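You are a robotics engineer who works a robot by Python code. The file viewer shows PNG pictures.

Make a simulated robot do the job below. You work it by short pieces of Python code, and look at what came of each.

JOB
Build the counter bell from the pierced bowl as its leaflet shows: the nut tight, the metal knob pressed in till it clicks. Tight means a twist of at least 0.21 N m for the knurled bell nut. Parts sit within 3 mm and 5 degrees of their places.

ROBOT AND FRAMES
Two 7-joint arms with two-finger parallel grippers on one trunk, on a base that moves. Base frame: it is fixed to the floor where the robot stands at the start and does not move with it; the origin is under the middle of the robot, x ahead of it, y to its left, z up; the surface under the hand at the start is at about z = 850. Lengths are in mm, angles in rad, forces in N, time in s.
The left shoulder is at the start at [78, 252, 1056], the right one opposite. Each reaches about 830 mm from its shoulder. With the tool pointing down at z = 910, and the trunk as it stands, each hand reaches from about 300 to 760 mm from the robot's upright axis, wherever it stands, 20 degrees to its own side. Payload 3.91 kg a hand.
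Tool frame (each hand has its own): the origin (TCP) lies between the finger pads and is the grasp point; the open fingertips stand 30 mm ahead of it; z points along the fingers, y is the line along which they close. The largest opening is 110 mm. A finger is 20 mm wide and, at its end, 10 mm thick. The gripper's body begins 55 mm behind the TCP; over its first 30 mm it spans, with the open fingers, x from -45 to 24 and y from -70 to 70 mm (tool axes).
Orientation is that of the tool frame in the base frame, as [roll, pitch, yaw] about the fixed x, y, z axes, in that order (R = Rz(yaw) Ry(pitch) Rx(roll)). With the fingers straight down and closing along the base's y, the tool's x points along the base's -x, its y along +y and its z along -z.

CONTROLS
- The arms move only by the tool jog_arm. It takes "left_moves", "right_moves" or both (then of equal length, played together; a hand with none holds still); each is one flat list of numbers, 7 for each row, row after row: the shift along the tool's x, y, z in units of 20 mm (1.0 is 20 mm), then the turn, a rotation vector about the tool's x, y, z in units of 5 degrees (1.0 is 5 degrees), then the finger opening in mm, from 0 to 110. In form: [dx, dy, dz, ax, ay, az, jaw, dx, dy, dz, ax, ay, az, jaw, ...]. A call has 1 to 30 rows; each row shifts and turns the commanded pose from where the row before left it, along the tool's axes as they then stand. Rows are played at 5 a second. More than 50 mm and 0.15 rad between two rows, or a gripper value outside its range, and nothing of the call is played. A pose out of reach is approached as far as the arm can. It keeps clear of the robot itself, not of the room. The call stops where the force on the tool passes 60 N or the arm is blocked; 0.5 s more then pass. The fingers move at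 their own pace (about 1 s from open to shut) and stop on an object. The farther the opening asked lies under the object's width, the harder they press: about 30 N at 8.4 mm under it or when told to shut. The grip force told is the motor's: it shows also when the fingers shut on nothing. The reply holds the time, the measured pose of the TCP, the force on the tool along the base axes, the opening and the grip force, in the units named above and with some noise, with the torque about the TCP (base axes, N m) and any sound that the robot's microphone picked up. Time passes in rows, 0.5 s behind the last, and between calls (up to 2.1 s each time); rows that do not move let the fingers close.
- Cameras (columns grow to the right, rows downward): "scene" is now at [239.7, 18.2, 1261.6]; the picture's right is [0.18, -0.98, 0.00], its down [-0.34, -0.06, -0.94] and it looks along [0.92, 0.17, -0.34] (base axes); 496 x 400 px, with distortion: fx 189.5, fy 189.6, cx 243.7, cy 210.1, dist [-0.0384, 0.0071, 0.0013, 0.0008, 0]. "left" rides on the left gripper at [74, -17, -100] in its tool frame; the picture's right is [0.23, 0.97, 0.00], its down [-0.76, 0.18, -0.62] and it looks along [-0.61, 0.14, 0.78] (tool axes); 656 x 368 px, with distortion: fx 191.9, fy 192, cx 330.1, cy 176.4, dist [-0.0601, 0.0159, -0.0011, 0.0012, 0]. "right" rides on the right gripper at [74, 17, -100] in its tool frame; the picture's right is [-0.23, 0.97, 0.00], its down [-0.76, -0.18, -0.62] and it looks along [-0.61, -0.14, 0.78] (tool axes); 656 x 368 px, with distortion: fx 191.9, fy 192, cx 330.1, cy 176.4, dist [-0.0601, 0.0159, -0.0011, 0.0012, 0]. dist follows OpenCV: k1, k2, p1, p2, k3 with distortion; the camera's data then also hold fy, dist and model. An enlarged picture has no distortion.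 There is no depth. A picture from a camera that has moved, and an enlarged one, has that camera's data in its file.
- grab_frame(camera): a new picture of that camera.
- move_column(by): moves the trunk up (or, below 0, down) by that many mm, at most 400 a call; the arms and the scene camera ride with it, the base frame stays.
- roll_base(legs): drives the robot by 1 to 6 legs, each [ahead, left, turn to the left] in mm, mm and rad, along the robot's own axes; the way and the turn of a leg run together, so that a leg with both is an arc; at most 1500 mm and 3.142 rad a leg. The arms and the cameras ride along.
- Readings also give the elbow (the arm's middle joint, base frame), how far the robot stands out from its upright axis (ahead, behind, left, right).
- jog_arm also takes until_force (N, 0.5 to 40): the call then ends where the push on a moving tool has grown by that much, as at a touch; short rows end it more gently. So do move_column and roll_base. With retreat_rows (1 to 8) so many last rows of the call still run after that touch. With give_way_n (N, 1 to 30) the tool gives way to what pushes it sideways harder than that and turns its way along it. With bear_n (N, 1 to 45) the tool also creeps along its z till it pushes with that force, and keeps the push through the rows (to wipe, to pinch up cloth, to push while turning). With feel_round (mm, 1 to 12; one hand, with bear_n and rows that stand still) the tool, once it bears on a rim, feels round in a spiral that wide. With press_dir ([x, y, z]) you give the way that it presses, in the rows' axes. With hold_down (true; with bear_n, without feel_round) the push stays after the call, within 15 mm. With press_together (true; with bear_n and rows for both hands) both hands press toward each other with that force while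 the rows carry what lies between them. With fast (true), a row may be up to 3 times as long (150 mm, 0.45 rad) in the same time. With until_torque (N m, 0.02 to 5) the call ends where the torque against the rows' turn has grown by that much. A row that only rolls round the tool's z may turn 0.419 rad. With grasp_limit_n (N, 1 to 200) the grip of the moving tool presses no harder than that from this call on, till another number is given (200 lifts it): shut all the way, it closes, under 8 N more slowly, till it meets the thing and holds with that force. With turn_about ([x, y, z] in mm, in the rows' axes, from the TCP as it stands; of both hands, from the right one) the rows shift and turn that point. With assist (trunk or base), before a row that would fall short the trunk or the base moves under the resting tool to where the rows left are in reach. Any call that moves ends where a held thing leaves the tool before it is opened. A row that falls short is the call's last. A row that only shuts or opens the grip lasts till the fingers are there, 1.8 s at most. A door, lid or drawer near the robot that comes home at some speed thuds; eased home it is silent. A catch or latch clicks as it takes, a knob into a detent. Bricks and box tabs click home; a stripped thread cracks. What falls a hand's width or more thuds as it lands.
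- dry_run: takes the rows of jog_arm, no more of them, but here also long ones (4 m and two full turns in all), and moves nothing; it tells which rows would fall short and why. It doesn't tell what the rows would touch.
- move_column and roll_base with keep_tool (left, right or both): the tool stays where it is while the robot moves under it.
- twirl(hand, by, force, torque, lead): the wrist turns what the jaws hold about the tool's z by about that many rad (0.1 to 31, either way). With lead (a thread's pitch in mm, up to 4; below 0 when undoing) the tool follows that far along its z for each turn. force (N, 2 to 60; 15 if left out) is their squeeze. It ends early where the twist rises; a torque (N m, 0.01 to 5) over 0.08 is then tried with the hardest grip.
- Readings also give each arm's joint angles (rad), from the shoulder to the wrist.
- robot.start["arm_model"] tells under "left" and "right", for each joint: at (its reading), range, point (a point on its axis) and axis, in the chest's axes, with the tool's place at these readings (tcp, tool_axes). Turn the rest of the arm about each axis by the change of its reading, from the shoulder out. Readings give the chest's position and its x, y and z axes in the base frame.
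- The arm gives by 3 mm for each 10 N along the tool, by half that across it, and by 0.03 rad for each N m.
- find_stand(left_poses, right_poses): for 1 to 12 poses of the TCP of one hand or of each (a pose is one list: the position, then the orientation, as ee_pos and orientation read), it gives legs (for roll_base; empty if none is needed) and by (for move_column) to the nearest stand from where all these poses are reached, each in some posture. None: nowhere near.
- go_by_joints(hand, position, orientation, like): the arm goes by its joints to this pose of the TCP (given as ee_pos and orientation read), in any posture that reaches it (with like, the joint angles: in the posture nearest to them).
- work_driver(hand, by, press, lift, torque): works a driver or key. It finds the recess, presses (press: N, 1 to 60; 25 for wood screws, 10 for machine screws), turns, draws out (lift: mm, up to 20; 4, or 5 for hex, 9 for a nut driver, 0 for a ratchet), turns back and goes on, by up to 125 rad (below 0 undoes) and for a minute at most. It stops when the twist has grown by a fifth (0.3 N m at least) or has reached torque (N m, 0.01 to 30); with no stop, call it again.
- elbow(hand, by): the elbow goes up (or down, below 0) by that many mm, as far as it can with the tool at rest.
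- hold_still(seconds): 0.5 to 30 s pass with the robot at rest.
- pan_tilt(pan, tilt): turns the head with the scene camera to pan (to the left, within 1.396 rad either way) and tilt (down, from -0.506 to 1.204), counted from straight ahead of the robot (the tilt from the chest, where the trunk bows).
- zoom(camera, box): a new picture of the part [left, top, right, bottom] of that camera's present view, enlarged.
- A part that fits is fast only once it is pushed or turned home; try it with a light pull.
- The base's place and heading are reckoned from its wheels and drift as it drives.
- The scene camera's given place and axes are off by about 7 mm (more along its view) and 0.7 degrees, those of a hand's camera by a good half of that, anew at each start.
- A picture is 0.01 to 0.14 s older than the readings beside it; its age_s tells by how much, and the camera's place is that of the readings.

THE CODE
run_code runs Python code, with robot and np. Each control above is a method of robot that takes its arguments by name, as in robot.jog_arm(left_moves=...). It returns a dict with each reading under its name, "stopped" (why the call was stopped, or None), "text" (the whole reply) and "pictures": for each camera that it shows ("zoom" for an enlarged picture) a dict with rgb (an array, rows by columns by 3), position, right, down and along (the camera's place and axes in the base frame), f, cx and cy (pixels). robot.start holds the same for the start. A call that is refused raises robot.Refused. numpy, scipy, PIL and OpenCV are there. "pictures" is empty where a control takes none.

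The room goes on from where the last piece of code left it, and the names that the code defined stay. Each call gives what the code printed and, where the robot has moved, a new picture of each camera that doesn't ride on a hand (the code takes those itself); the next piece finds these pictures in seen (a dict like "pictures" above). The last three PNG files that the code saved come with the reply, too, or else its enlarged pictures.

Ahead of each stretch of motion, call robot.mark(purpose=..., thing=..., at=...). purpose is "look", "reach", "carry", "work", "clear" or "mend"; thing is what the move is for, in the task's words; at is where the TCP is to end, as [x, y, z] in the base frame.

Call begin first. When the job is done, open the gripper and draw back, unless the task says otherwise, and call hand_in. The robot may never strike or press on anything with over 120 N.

Request:
begin()

```text
The code runs in /workdir/runs/start0.
time_s: 0.0
left_ee_pos: [354.4, 319.2, 1204.2]
left_orientation: [3.142, 0.001, -3.14]
left_wrist_force: [-0.2, -0.2, 0.2]
left_torque: [0.0, 0.01, 0.02]
left_grip_width: 110.0
left_grasp_force: 0.0
left_joint angles: [0.513, 2.309, 0.702, 1.815, 2.47, -1.833, 0.67]
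left_elbow: [115.0, 486.9, 1293.3]
right_ee_pos: [364.6, -23.2, 1214.0]
right_orientation: [3.141, 0.003, -3.14]
right_wrist_force: [-0.3, 0.5, -1.2]
right_torque: [-0.05, 0.01, 0.0]
right_grip_width: 110.2
right_grasp_force: 0.1
right_joint angles: [2.759, 0.213, -1.213, 1.525, -0.922, 2.011, -1.566]
right_elbow: [337.9, -298.4, 1257.1]
trunk travel left (down, up): [-318.0, 196.0]
robot x, y, heading: [-2.8, 0.0, -0.003]
stands out: [429.0, 313.0, 567.0, 366.0]
chest position: [61.8, 0.0, 1066.7]
chest axes: [[0.842, 0.0, -0.5394], [0.0, 1.0, 0.0], [0.5394, 0.0, 0.842]]
head pan, tilt: [0.182, 0.351]
at 0 s; pictures: scene
```

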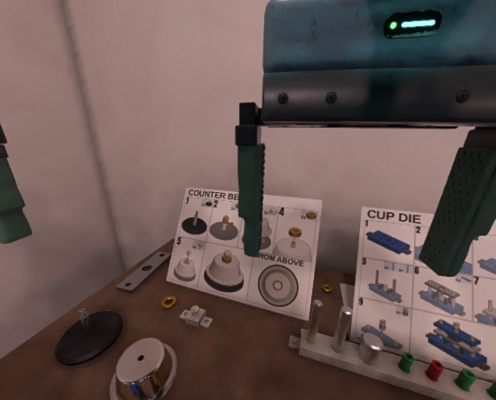

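```python
from PIL import Image
import json
print(robot.start.keys())
print(robot.start['arm_model'])
def save(p,name,scale=1):
    im=Image.fromarray(p['rgb'].astype(np.uint8))
    if scale!=1: im=im.resize((int(im.width*scale),int(im.height*scale)),Image.LANCZOS)
    im.save(name)
r=robot.zoom(camera='scene',box=[160,180,330,320])
print({k:v for k,v in r['pictures']['zoom'].items() if k!='rgb'}, r['pictures']['zoom']['rgb'].shape)
save(r['pictures']['zoom'],'z1.png')
l=robot.grab_frame(camera='left'); save(l['pictures']['left'],'l.png',1.5)
rr=robot.grab_frame(camera='right'); save(rr['pictures']['right'],'r.png',1.5)
print({k:v for k,v in l['pictures']['left'].items() if k!='rgb'})
```

```text
dict_keys(['stopped', 'text', 'time_s', 'left_ee_pos', 'left_orientation', 'left_wrist_force', 'left_torque', 'left_grip_width', 'left_grasp_force', 'left_joint angles', 'left_elbow', 'right_ee_pos', 'right_orientation', 'right_wrist_force', 'right_torque', 'right_grip_width', 'right_grasp_force', 'right_joint angles', 'right_elbow', 'trunk travel left (down, up)', 'robot x, y, heading', 'stands out', 'chest position', 'chest axes', 'head pan, tilt', 'pictures', 'arm_model'])
{'left': {'at': [0.51348, 2.30837, 0.70162, 1.81479, 2.47016, -1.83172, 0.6709], 'range': [[-1.15192, 2.96706], [-0.40143, 2.56563], [-2.56563, 2.56563], [0.03491, 2.51327], [-2.86234, 2.86234], [-2.00713, 2.00713], [-3.00197, 3.00197]], 'point': [[20.0, 182.0, 0.0], [20.0, 252.0, 0.0], [-13.0, 325.9, 58.5], [-77.0, 485.3, 218.7], [-34.6, 444.7, 303.0], [69.4, 319.4, 433.9], [99.1, 319.4, 387.6]], 'axis': [[0.0, -1.0, 0.0], [0.871, 0.0, 0.4912], [0.3303, -0.7401, -0.5858], [0.8399, 0.5137, -0.1754], [-0.4977, 0.5999, -0.6264], [-0.5228, -0.7838, -0.3352], [-0.5402, 0.0004, 0.8415]], 'slides': [False, False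, False, False, False, False, False], 'tcp': [172.0, 319.3, 274.0], 'tool_axes': [[-0.8415, -0.0008, -0.5402], [-0.0004, 1.0, -0.0008], [0.5402, -0.0004, -0.8415]]}, 'right': {'at': [2.75867, 0.21293, -1.213, 1.52507, -0.92223, 2.00992, -1.56573], 'range': [[-1.15192, 2.96706], [-0.40143, 2.56563], [-2.56563, 2.56563], [0.03491, 2.51327], [-2.86234, 2.86234], [-2.00713, 2.00713], [-3.00197, 3.00197]], 'point': [[20.0, -182.0, 0.0], [20.0, -252.0, 0.0], [56.5, -273.1, 90.5], [134.0, -294.8, 311.2], [122.3, -213.5, 372.9], [73.4, -24.4, 447.1], [103.1, -24.4, 400.8]], 'axis': [[0.0, -1.0, 0.0], [0.9276, 0.0, -0.3736], [0.3651, -0.2112, 0.9067], [-0.8965, -0.3423, 0.2813], [-0.234, 0.9049, 0.3555], [-0.8414, -0.0052, -0.5405], [0.5405, 0.0004, -0.8414]], 'slides': [False, False, False, False, False, False, False], 'tcp': [176.1, -24.4, 287.3], 'tool_axes': [[-0.8414, -0.0001, -0.5405], [-0.0003, 1.0, 0.0003], [0.5405, 0.0004, -0.8414]]}}
{'position': array([ 239.7,   18.2, 1261.6]), 'right': array([ 0.1805, -0.9836,  0.    ]), 'down': array([-0.3373, -0.0619, -0.9394]), 'along': array([ 0.9239,  0.1695, -0.3429]), 'f': 525.5, 'cx': 244.6, 'cy': 84.3, 'age_s': 0.027} (394, 496, 3)
{'position': array([ 282. ,  302.6, 1304.5]), 'right': array([-0.2281,  0.9737, -0.001 ]), 'down': array([0.7611, 0.179 , 0.6235]), 'along': array([ 0.6073,  0.1413, -0.7819]), 'f': 191.9, 'cx': 330.1, 'cy': 176.4, 'fy': 192.0, 'dist': array([-0.0601,  0.0159, -0.0011,  0.0012,  0.    ]), 'model': 'radial', 'age_s': 0.047}
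at 0 s; pictures: z1.png, l.png, r.png
```

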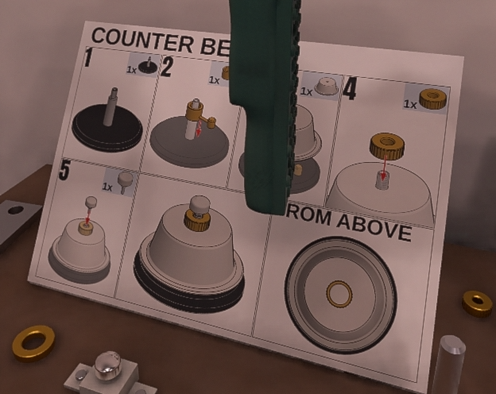

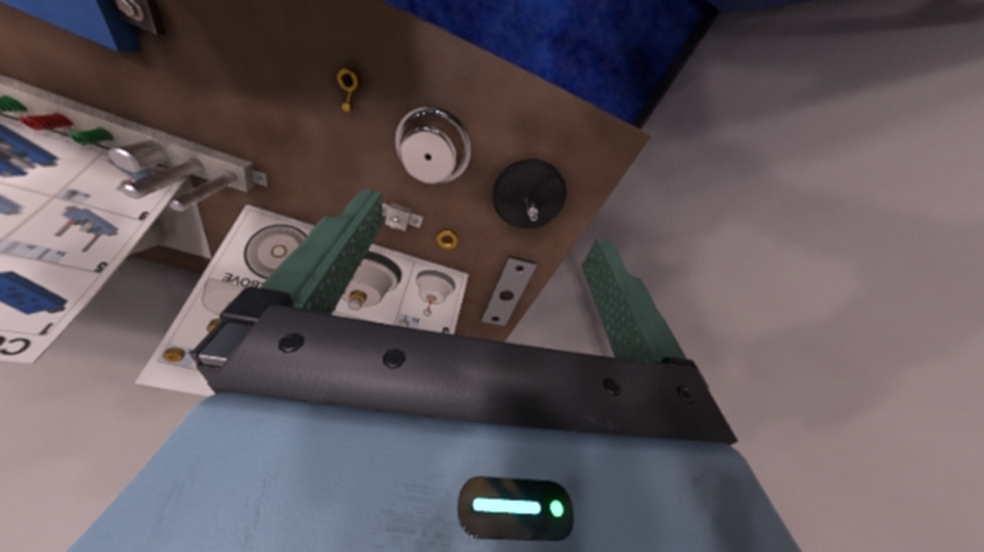

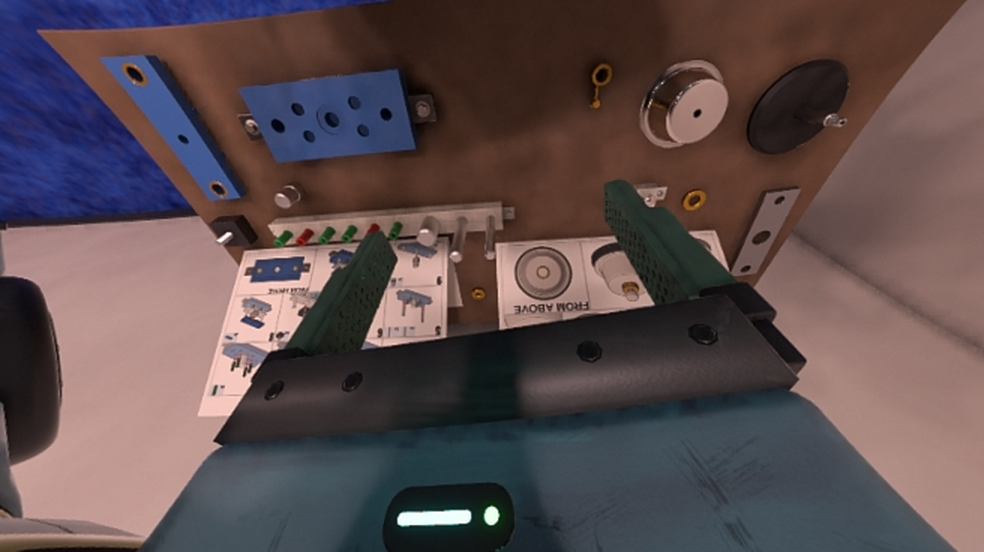

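```python
def zoom(cam,box,name=None,scale=2):
    r=robot.zoom(camera=cam,box=list(box))
    p=r['pictures']['zoom']
    if name: save(p,name,scale)
    return p
p=zoom('scene',[175,185,255,250],'z1.png')
p=zoom('scene',[250,195,330,260],'z2.png')
p=zoom('scene',[165,235,255,305],'z3.png')
```

```text
at 0 s; pictures: z1.png, z2.png, z3.png
```

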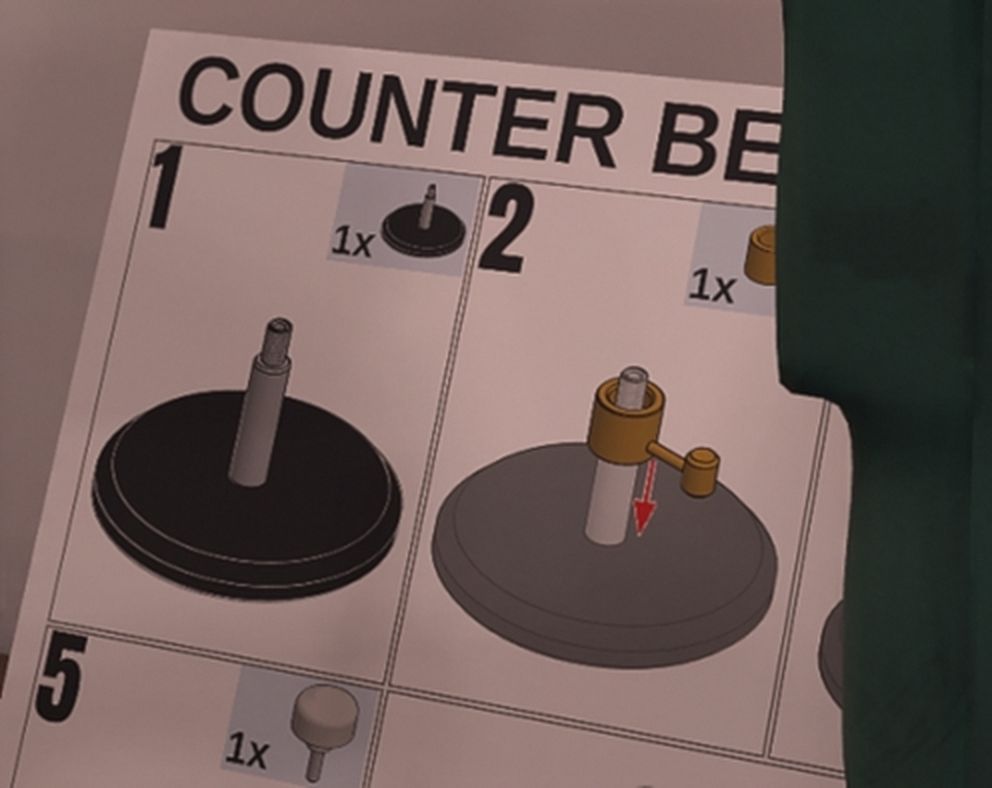

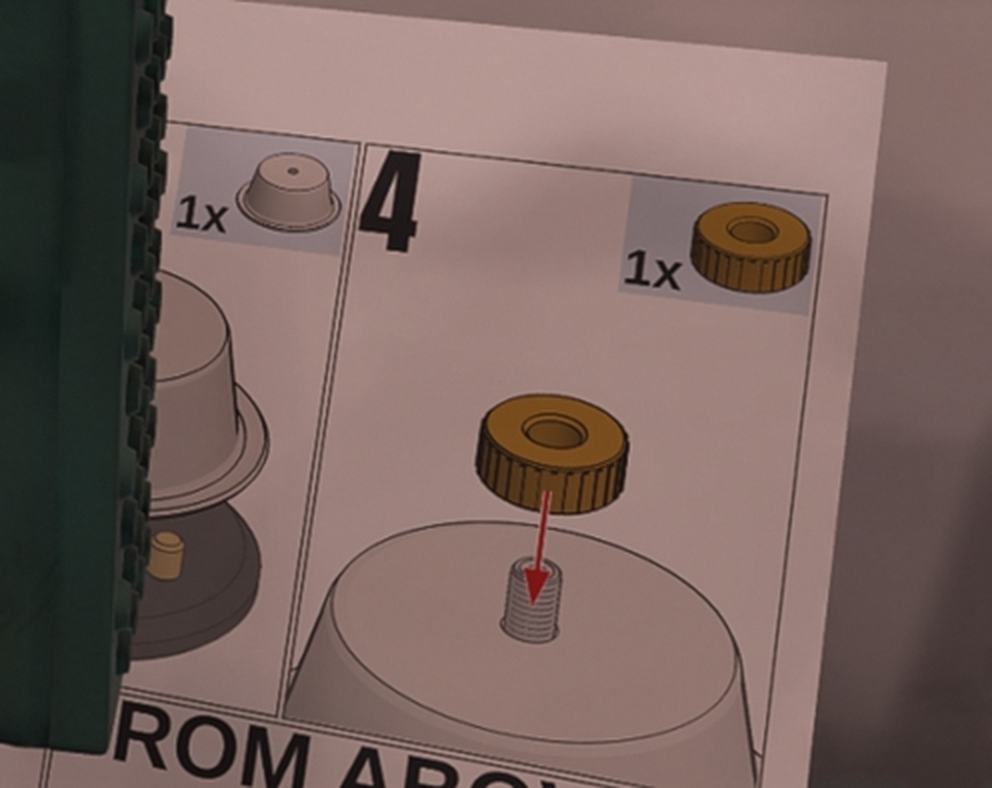

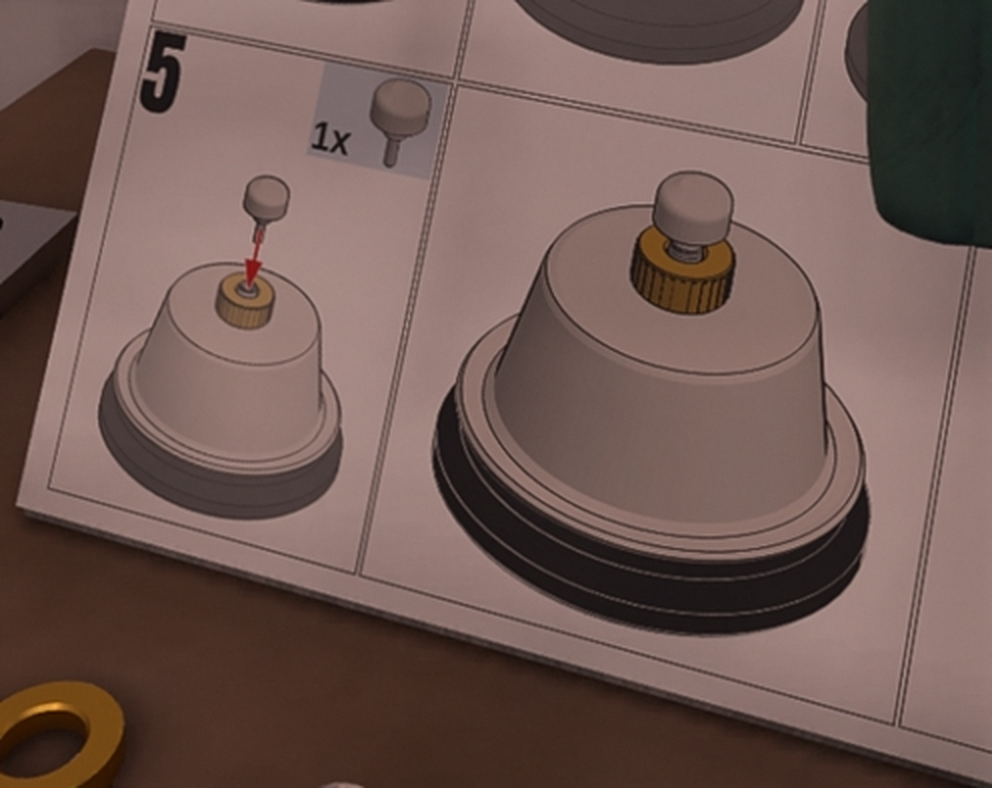

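```python
p=zoom('scene',[150,280,230,345],'z1.png')
p=zoom('scene',[290,260,370,325],'z2.png')
p=zoom('scene',[45,295,185,400],'z3.png')
```

```text
at 0 s; pictures: z1.png, z2.png, z3.png
```

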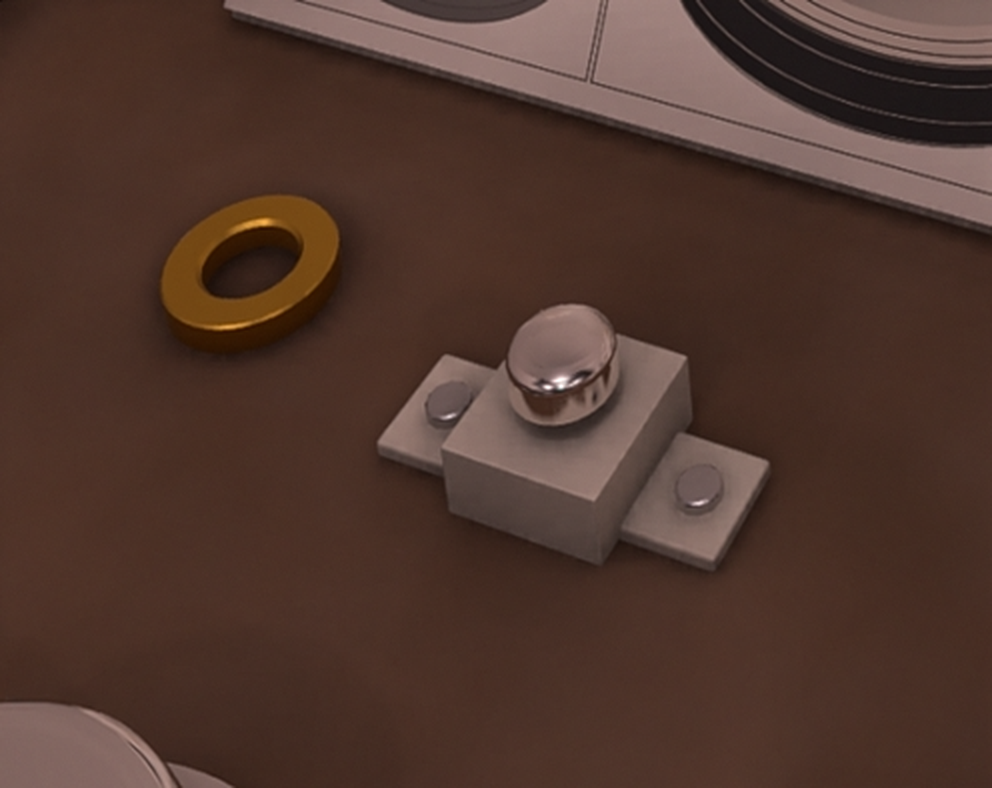

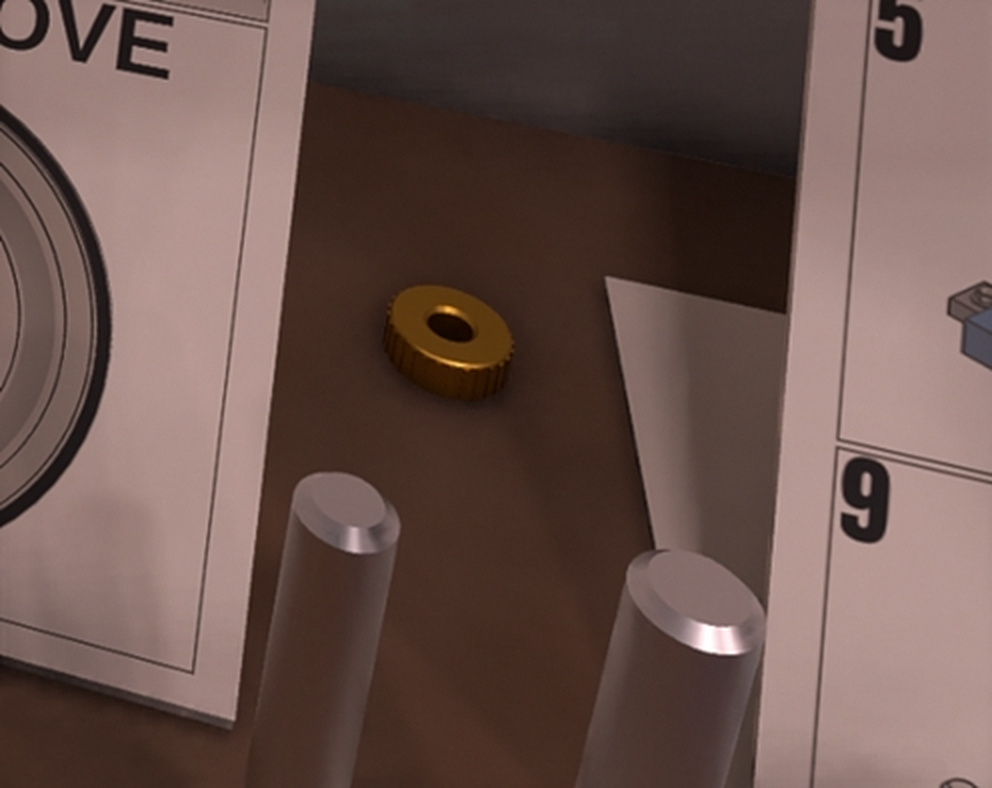

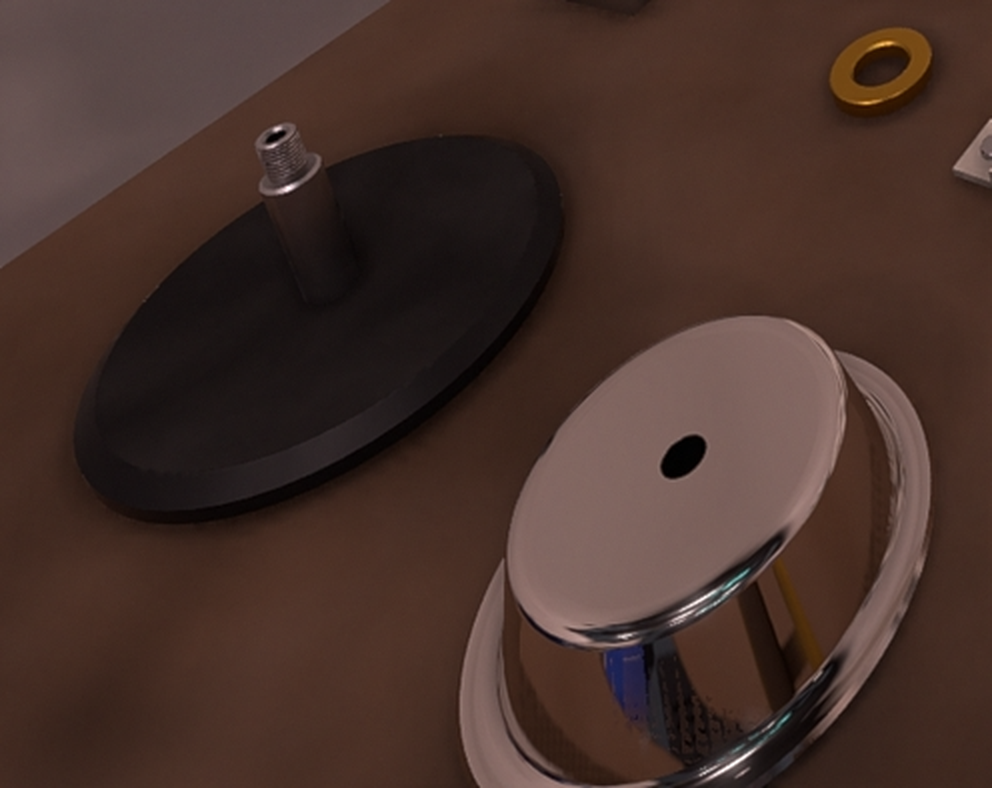

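```python
Z={}
Z['L1']=zoom('left',[205,30,325,130],'z1.png',1.5)
Z['L2']=zoom('left',[245,90,385,175],'z2.png',1.5)
Z['R1']=zoom('right',[380,25,500,110],'z3.png',1.5)
for k,p in Z.items(): print(k,{kk:v for kk,v in p.items() if kk!='rgb'},p['rgb'].shape)
```

```text
L1 {'position': array([ 282. ,  302.6, 1304.5]), 'right': array([-0.2281,  0.9737, -0.001 ]), 'down': array([0.7611, 0.179 , 0.6235]), 'along': array([ 0.6073,  0.1413, -0.7819]), 'f': 670.1, 'cx': 566.6, 'cy': 535.4, 'age_s': 0.047} (373, 656, 3)
L2 {'position': array([ 282. ,  302.6, 1304.5]), 'right': array([-0.2281,  0.9737, -0.001 ]), 'down': array([0.7611, 0.179 , 0.6235]), 'along': array([ 0.6073,  0.1413, -0.7819]), 'f': 823.8, 'cx': 395.5, 'cy': 378.6, 'age_s': 0.047} (373, 656, 3)
R1 {'position': array([ 292.1,   -7.9, 1313.5]), 'right': array([2.264e-01, 9.741e-01, 9.000e-04]), 'down': array([ 0.7619, -0.1777,  0.6229]), 'along': array([ 0.6068, -0.1404, -0.7824]), 'f': 776.9, 'cx': -135.6, 'cy': 644.1, 'age_s': 0.032} (373, 656, 3)
at 0 s; pictures: z1.png, z2.png, z3.png
```

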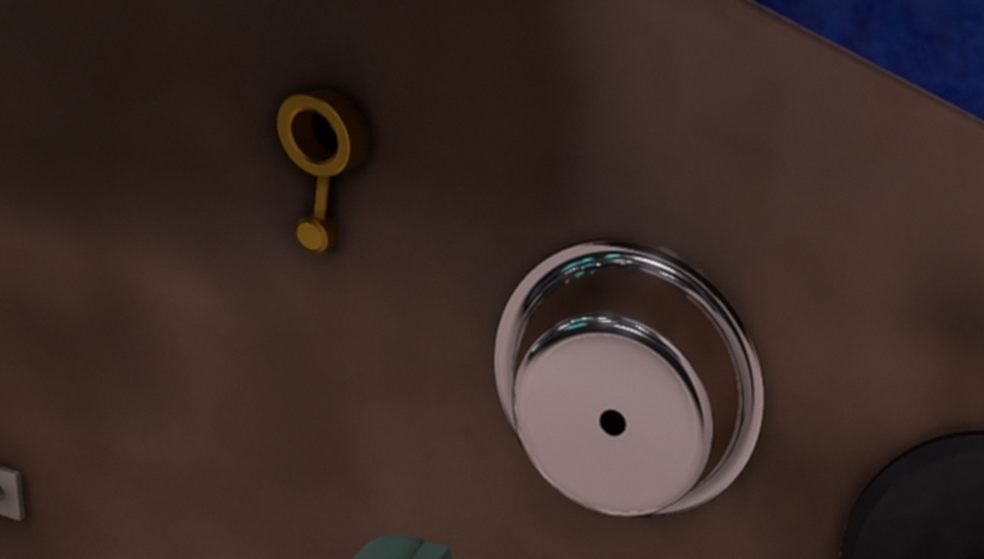

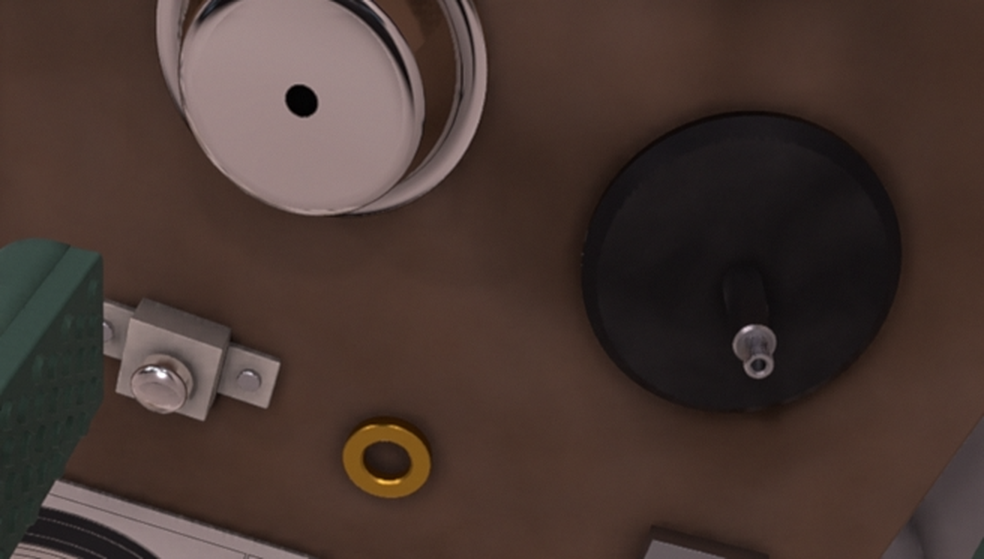

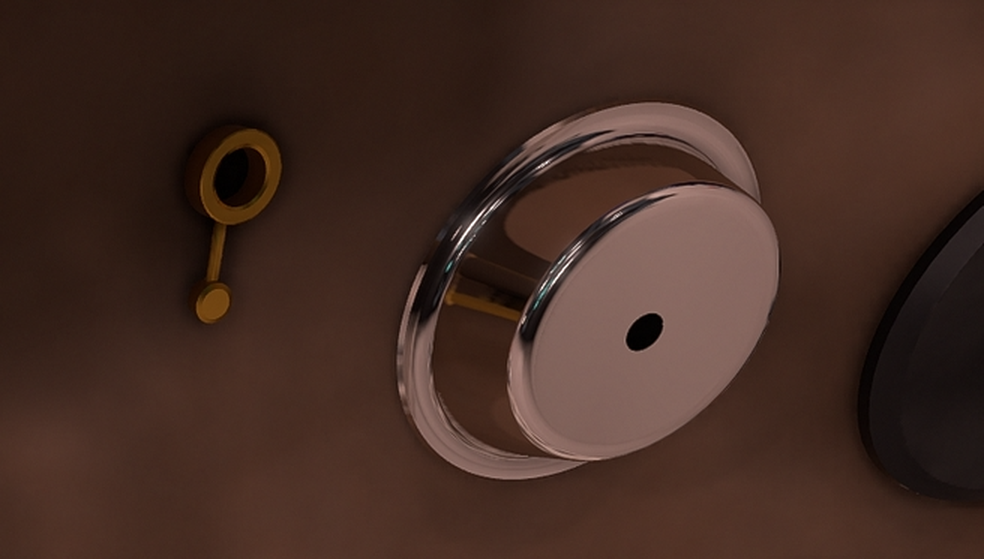

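```python
Z['R2']=zoom('right',[490,30,580,110],'z1.png',1.5)
Z['R3']=zoom('right',[410,110,490,155],'z2.png',1.5)
Z['R4']=zoom('right',[270,160,370,225],'z3.png',1.5)
Z['S1']=zoom('scene',[150,280,230,345])
Z['S2']=zoom('scene',[290,260,370,325])
Z['S3']=zoom('scene',[45,295,185,400])
def ray(p,u,v,scale=1):
    u=(u+0.5)/scale-0.5; v=(v+0.5)/scale-0.5
    import cv2
    if 'dist' in p:
        K=np.array([[p['f'],0,p['cx']],[0,p.get('fy',p['f']),p['cy']],[0,0,1]])
        x,y=cv2.undistortPointsIter(np.array([[[u,v]]],float),K,np.array(p['dist']),None,None,(3,100,1e-9))[0,0]
    else:
        x=(u-p['cx'])/p['f']; y=(v-p['cy'])/p['f']
    d=np.array(p['along'])+x*np.array(p['right'])+y*np.array(p['down'])
    return np.array(p['position'],float), d/np.linalg.norm(d)
def tri(*rays):
    A=np.zeros((3,3));b=np.zeros(3)
    for o,d in rays:
        M=np.eye(3)-np.outer(d,d);A+=M;b+=M@o
    x=np.linalg.solve(A,b)
    return x.round(1),[round(float(np.linalg.norm(np.cross(x-o,d))),1) for o,d in rays]
def onz(r,z):
    o,d=r; return (o+d*(z-o[2])/d[2])
print('bowl hole',tri(ray(Z['L1'],612,422,1.5),ray(Z['R1'],644,331,1.5),ray(Z['S3'],683,456,2)))
print('bowl hole',tri(ray(Z['L1'],612,422,1.5),ray(Z['R1'],644,331,1.5)))
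print('striker ring',tri(ray(Z['L1'],313,135,1.5),ray(Z['R1'],241,176,1.5)))
print('striker head',tri(ray(Z['L1'],311,235,1.5),ray(Z['R1'],213,305,1.5)))
```

```text
bowl hole (array([426.2, 240.3, 897.5]), [4.5, 2.3, 2.8])
bowl hole (array([427.6, 239.6, 897.2]), [3.2, 3.2])
striker ring (array([360. , 121.7, 870.1]), [3.0, 3.0])
striker head (array([396. , 114.8, 862.6]), [2.5, 2.5])
at 0 s; pictures: z1.png, z2.png, z3.png
```

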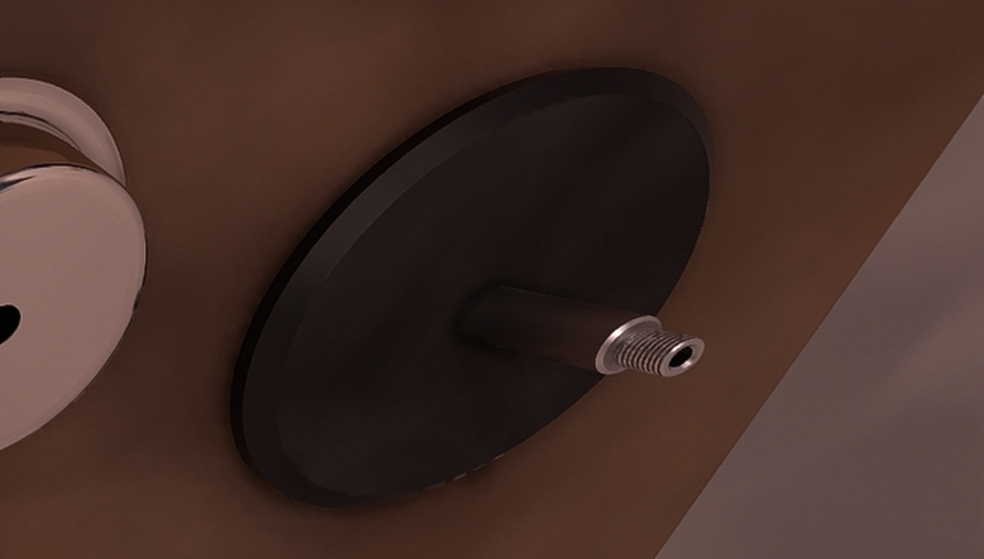

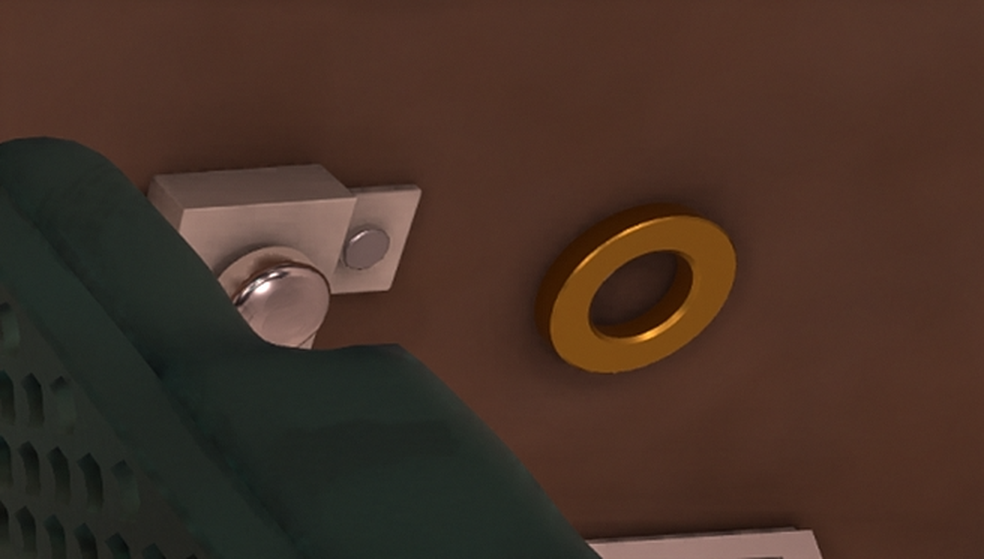

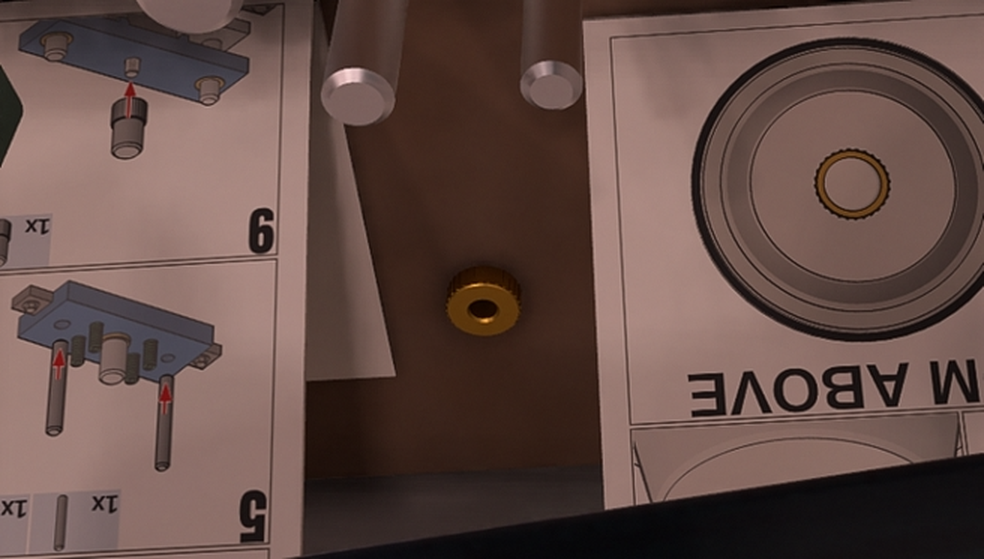

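```python
print('post top',tri(ray(Z['L2'],759,365,1.5),ray(Z['R2'],683,356,1.5),ray(Z['S3'],276,135,2)))
print('post top LR',tri(ray(Z['L2'],759,365,1.5),ray(Z['R2'],683,356,1.5)))
print('post shoulder',tri(ray(Z['L2'],755,344,1.5),ray(Z['R2'],629,345,1.5),ray(Z['S3'],291,175,2)))
print('knob',tri(ray(Z['L2'],159,389,1.5),ray(Z['R3'],283,305,1.5),ray(Z['S1'],562,347,2)))
print('ring',tri(ray(Z['L2'],387,461,1.5),ray(Z['R3'],642,294,1.5),ray(Z['S1'],251,262,2)))
print('holder corner',tri(ray(Z['L2'],223,349,1.5),ray(Z['R3'],356,197,1.5),ray(Z['S1'],443,445,2)))
print('holder tab corner',tri(ray(Z['L2'],279,361,1.5),ray(Z['R3'],421,188,1.5),ray(Z['S1'],378,441,2)))
print('nut',tri(ray(Z['R4'],483,309,1.5),ray(Z['S2'],451,324,2)))
print(onz(ray(Z['R4'],483,309,1.5),862),onz(ray(Z['S2'],451,324,2),862))
S0=robot.grab_frame(camera='scene')['pictures']['scene']; L0=robot.grab_frame(camera='left')['pictures']['left']; R0=robot.grab_frame(camera='right')['pictures']['right']
save(S0,'z1.png',2)
Z['L3']=zoom('left',[0,90,240,270],'z2.png',1.5)
Z['S4']=zoom('scene',[280,180,496,400],'z3.png',2)
```

```text
post top (array([465.8, 403.9, 933.6]), [5.0, 2.7, 3.2])
post top LR (array([467.6, 403.7, 932.9]), [3.7, 3.7])
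post shoulder (array([466.2, 404.6, 917.2]), [5.3, 2.4, 3.6])
knob (array([554.9, 194.2, 885.7]), [3.6, 2.2, 1.5])
ring (array([584.1, 283.4, 861.9]), [3.8, 2.2, 2.5])
holder corner (array([541.3, 214.4, 870.3]), [3.3, 2.0, 2.0])
holder tab corner (array([549.2, 234.3, 857.8]), [3.3, 2.1, 2.1])
nut (array([ 717.1, -144. ,  859.6]), [0.9, 0.9])
[ 714.45955352 -144.09559424  862.        ] [ 714.66532607 -142.17140765  862.        ]
at 0 s; pictures: z1.png, z2.png, z3.png
```

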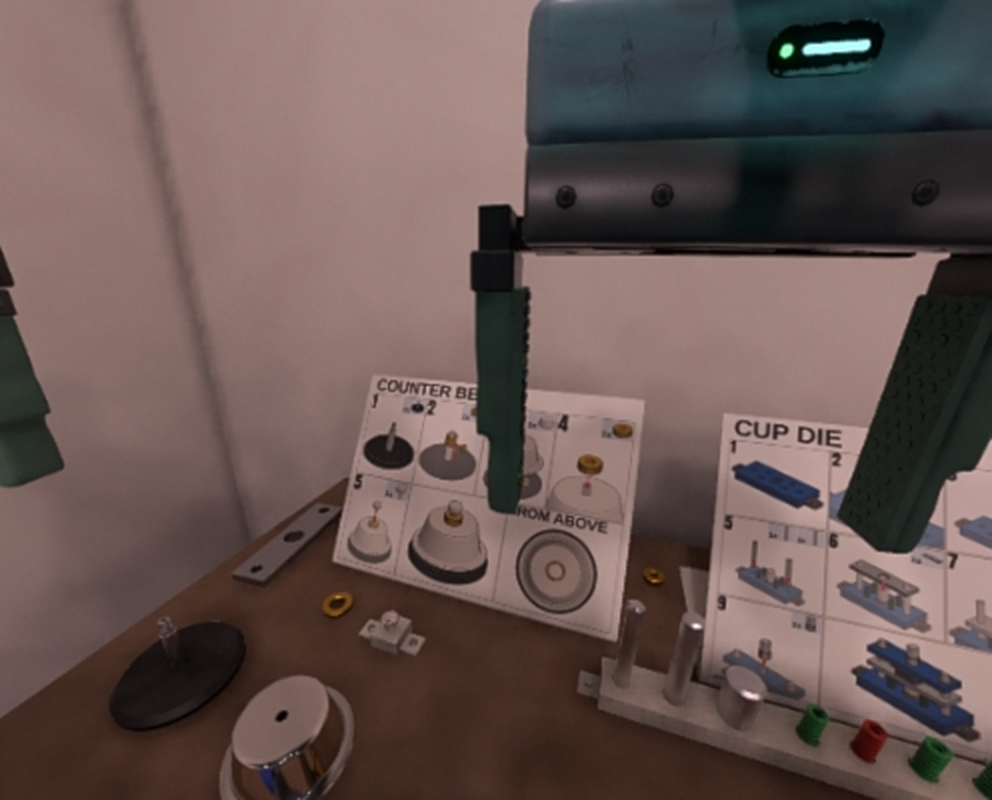

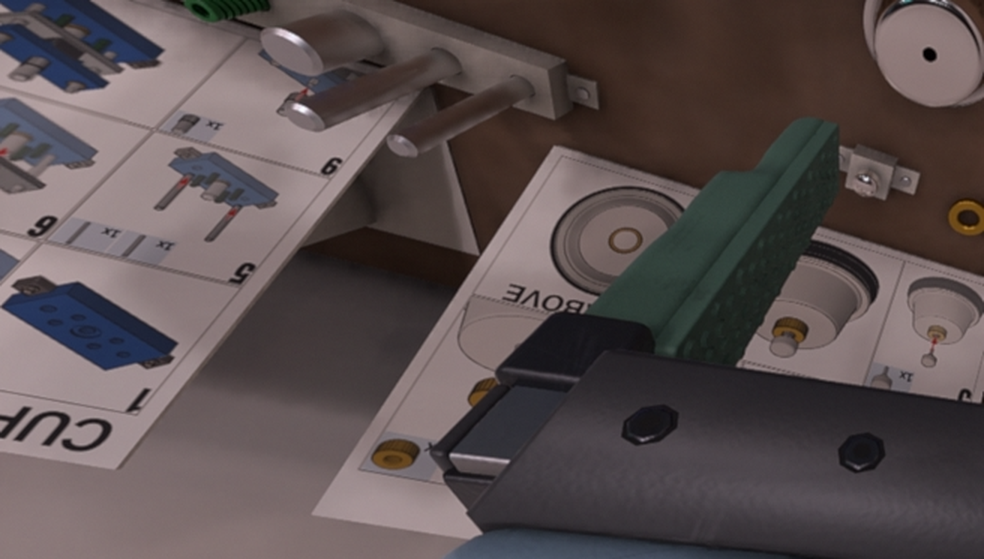

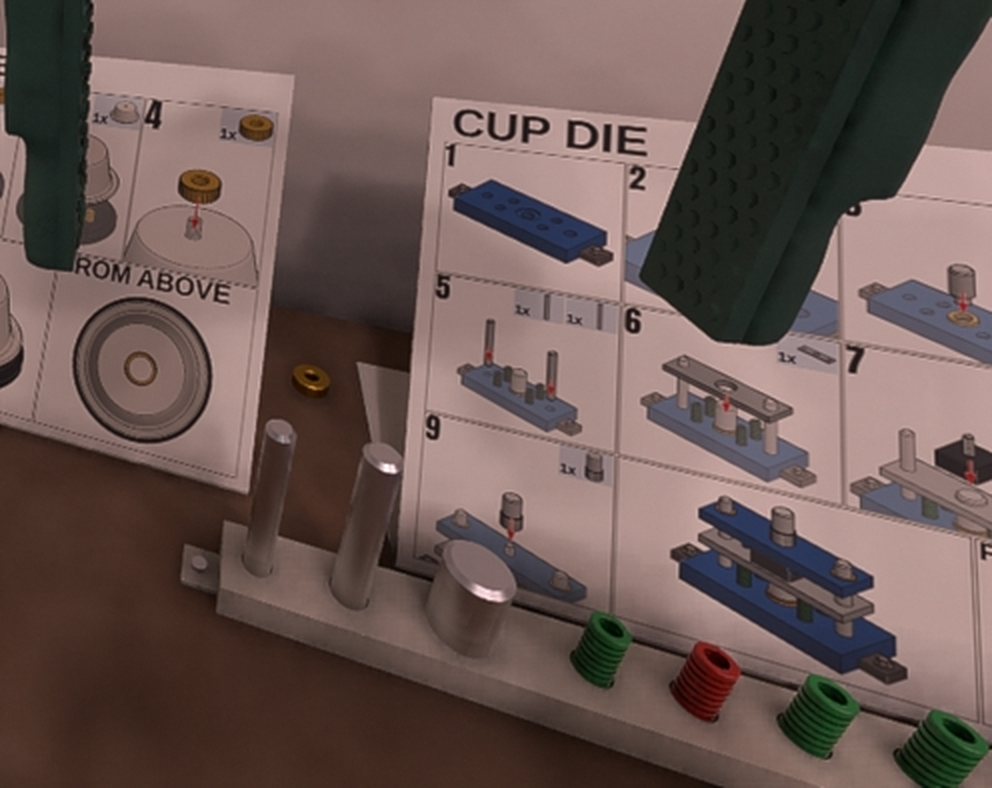

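```python
print('bell leaflet top right',tri(ray(Z['L3'],312,514,1.5),ray(Z['S4'],294,75,2)))
print('bell leaflet bottom right',tri(ray(Z['L3'],555,147,1.5),ray(Z['S4'],248,491,2),ray(Z['R4'],582,21,1.5)))
print('die leaflet top left',tri(ray(Z['L3'],118,468,1.5),ray(Z['S4'],433,97,2)))
print('die foot back corner',tri(ray(Z['L3'],478,254,1.5),ray(Z['S4'],357,363,2),ray(Z['R4'],395,376,1.5)))
print('pin1 top',tri(ray(Z['L3'],401,146,1.5),ray(Z['S4'],280,431,2),ray(Z['R4'],551,89,1.5)))
print('pin2 top',tri(ray(Z['L3'],305,117,1.5),ray(Z['S4'],383,456,2),ray(Z['R4'],357,101,1.5)))
print('die leaflet bottom left', onz(ray(Z['S4'],396,566,2),856))
print('bell leaflet bottom left', onz(ray(S0,333,560,2),856))
for n,(u,v) in dict(a=(645,133),b=(400,8),c=(505,340)).items(): print('table',n,onz(ray(L0,u,v,1.5),853).round())
for n,(u,v) in dict(a=(38,31),b=(380,0),c=(228,285)).items(): print('table',n,onz(ray(R0,u,v,1.5),853).round())
print('back edge',onz(ray(Z['R4'],310,480,1.5),853).round(),onz(ray(Z['R4'],598,464,1.5),853).round())
Z['R5']=zoom('right',[230,120,400,240],'z1.png',1.5)
Z['L4']=zoom('left',[80,110,180,190],'z2.png',1.5)
```

```text
bell leaflet top right (array([ 745.3,  -99.2, 1116.3]), [0.1, 0.1])
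bell leaflet bottom right (array([598.2, -76.7, 856.2]), [2.1, 1.6, 1.7])
die leaflet top left (array([ 711.9, -184.7, 1115. ]), [0.2, 0.2])
die foot back corner (array([ 745.6, -188.3,  857.8]), [0.6, 1.8, 1.3])
pin1 top (array([536.4, -71.6, 974.8]), [1.6, 2.0, 0.6])
pin2 top (array([ 529.4, -122.1,  973.6]), [0.9, 1.4, 0.5])
die leaflet bottom left [ 559.38889923 -158.80388737  856.        ]
bell leaflet bottom left [664.50501411 342.72809429 856.        ]
table a [336. 544. 853.]
table b [275. 182. 853.]
table c [866. 464. 853.]
table a [ 152. -569.  853.]
table b [ 218. -134.  853.]
table c [ 569. -697.  853.]
back edge [ 805. -246.  853.] [ 823. -123.  853.]
at 0 s; pictures: z1.png, z2.png
```

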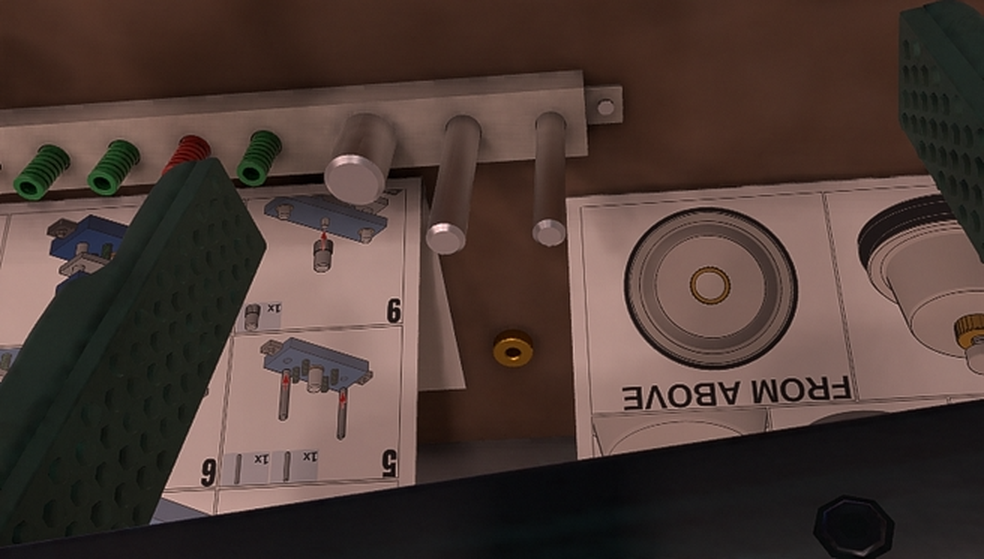

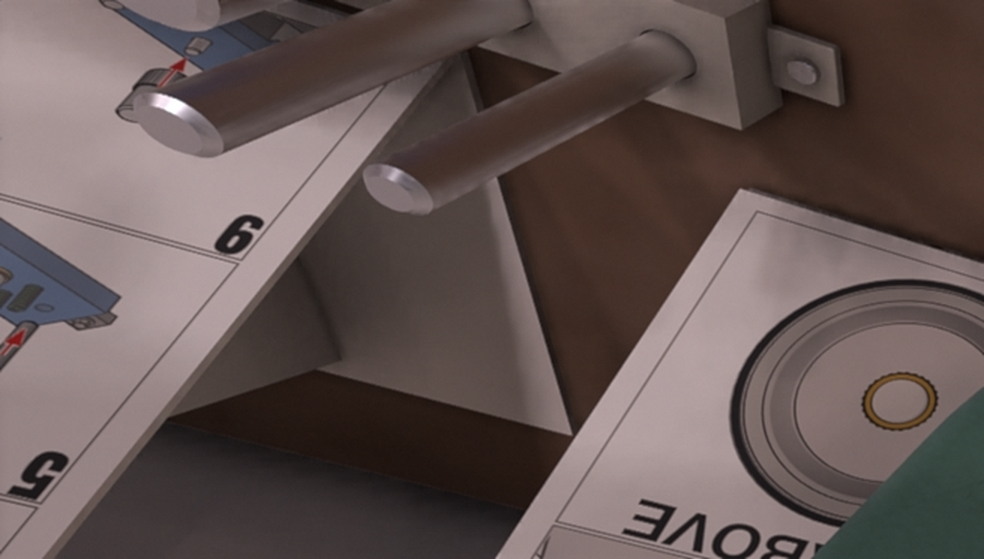

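```python
robot.mark(purpose='look',thing='bell base and the room the hand needs',at=[354,319,1204])
r=robot.pan_tilt(pan=0.95,tilt=0.2)
print(r['text'])
S1=robot.grab_frame(camera='scene')['pictures']['scene']; save(S1,'z1.png',2)
print({k:v for k,v in S1.items() if k!='rgb'})
```

```text
time_s: 1.1
left_ee_pos: [354.4, 319.2, 1204.2]
left_orientation: [3.142, 0.001, -3.14]
left_wrist_force: [0.1, -0.5, -0.4]
left_torque: [-0.02, 0.0, -0.01]
left_grip_width: 110.0
left_grasp_force: 0.2
left_joint angles: [0.513, 2.309, 0.702, 1.815, 2.47, -1.833, 0.67]
left_elbow: [115.0, 486.9, 1293.3]
right_ee_pos: [364.6, -23.2, 1214.0]
right_orientation: [3.141, 0.003, -3.14]
right_wrist_force: [0.5, -0.1, -0.3]
right_torque: [0.0, -0.01, -0.01]
right_grip_width: 110.2
right_grasp_force: 0.0
right_joint angles: [2.759, 0.213, -1.213, 1.525, -0.922, 2.011, -1.566]
right_elbow: [337.9, -298.4, 1257.1]
trunk travel left (down, up): [-318.0, 196.0]
robot x, y, heading: [-2.8, 0.0, -0.003]
stands out: [429.0, 313.0, 567.0, 366.0]
chest position: [61.8, 0.0, 1066.7]
chest axes: [[0.842, 0.0, -0.5394], [0.0, 1.0, 0.0], [0.5394, 0.0, 0.842]]
head pan, tilt: [0.33, 0.321]
cut short: leg 1
{'position': array([ 236.2,   32.7, 1264.6]), 'right': array([ 0.3234, -0.9463,  0.    ]), 'down': array([-0.2985, -0.102 , -0.949 ]), 'along': array([ 0.898 ,  0.3069, -0.3154]), 'f': 189.5, 'cx': 243.7, 'cy': 210.1, 'fy': 189.6, 'dist': array([-0.0384,  0.0071,  0.0013,  0.0008,  0.    ]), 'model': 'radial', 'age_s': 0.026}
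at 1 s; pictures: scene, z1.png
```

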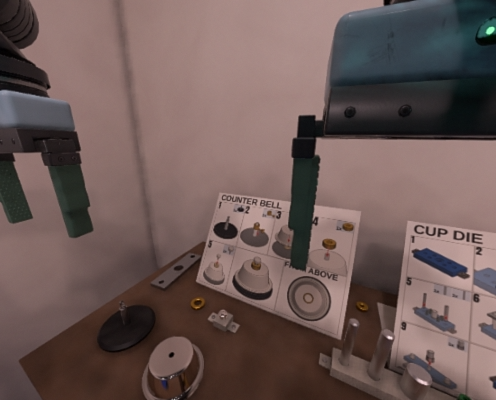

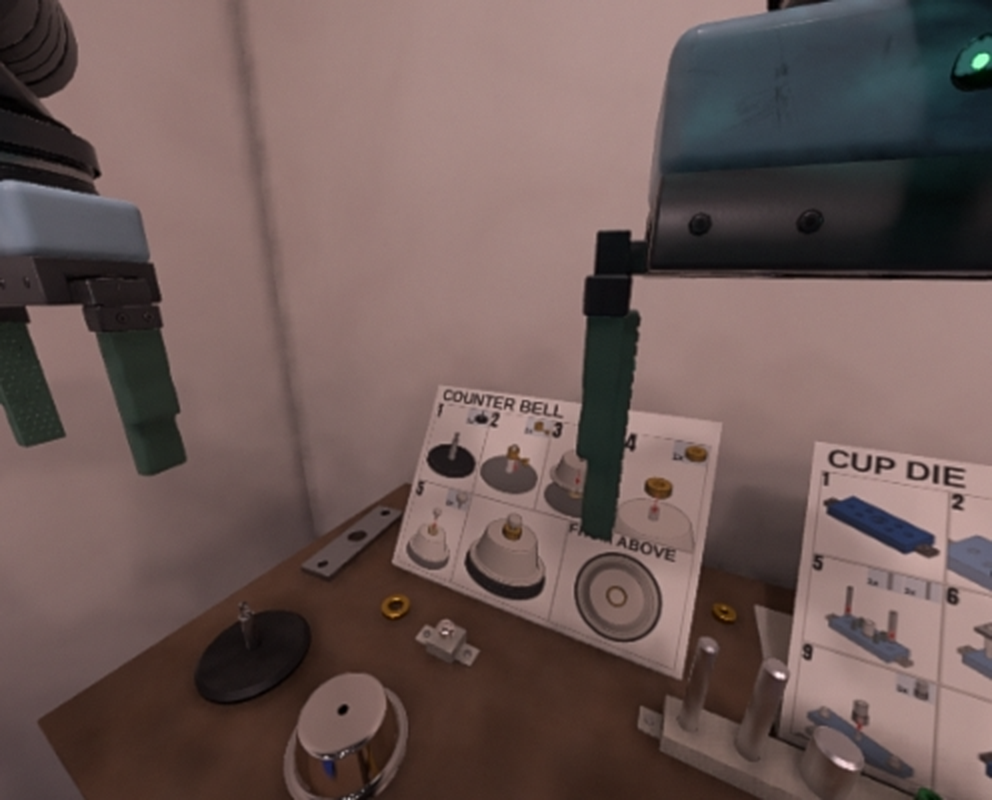

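```python
Z['S5']=zoom('scene',[0,0,120,250],'z1.png',2)
Z['S6']=zoom('scene',[235,195,305,255],'z2.png',2)
print({k:v for k,v in Z['S5'].items() if k!='rgb'})
```

```text
{'position': array([ 236.2,   32.7, 1264.6]), 'right': array([ 0.3234, -0.9463,  0.    ]), 'down': array([-0.2985, -0.102 , -0.949 ]), 'along': array([ 0.898 ,  0.3069, -0.3154]), 'f': 282.4, 'cx': 421.3, 'cy': 332.4, 'age_s': 0.026}
at 1 s; pictures: z1.png, z2.png
```

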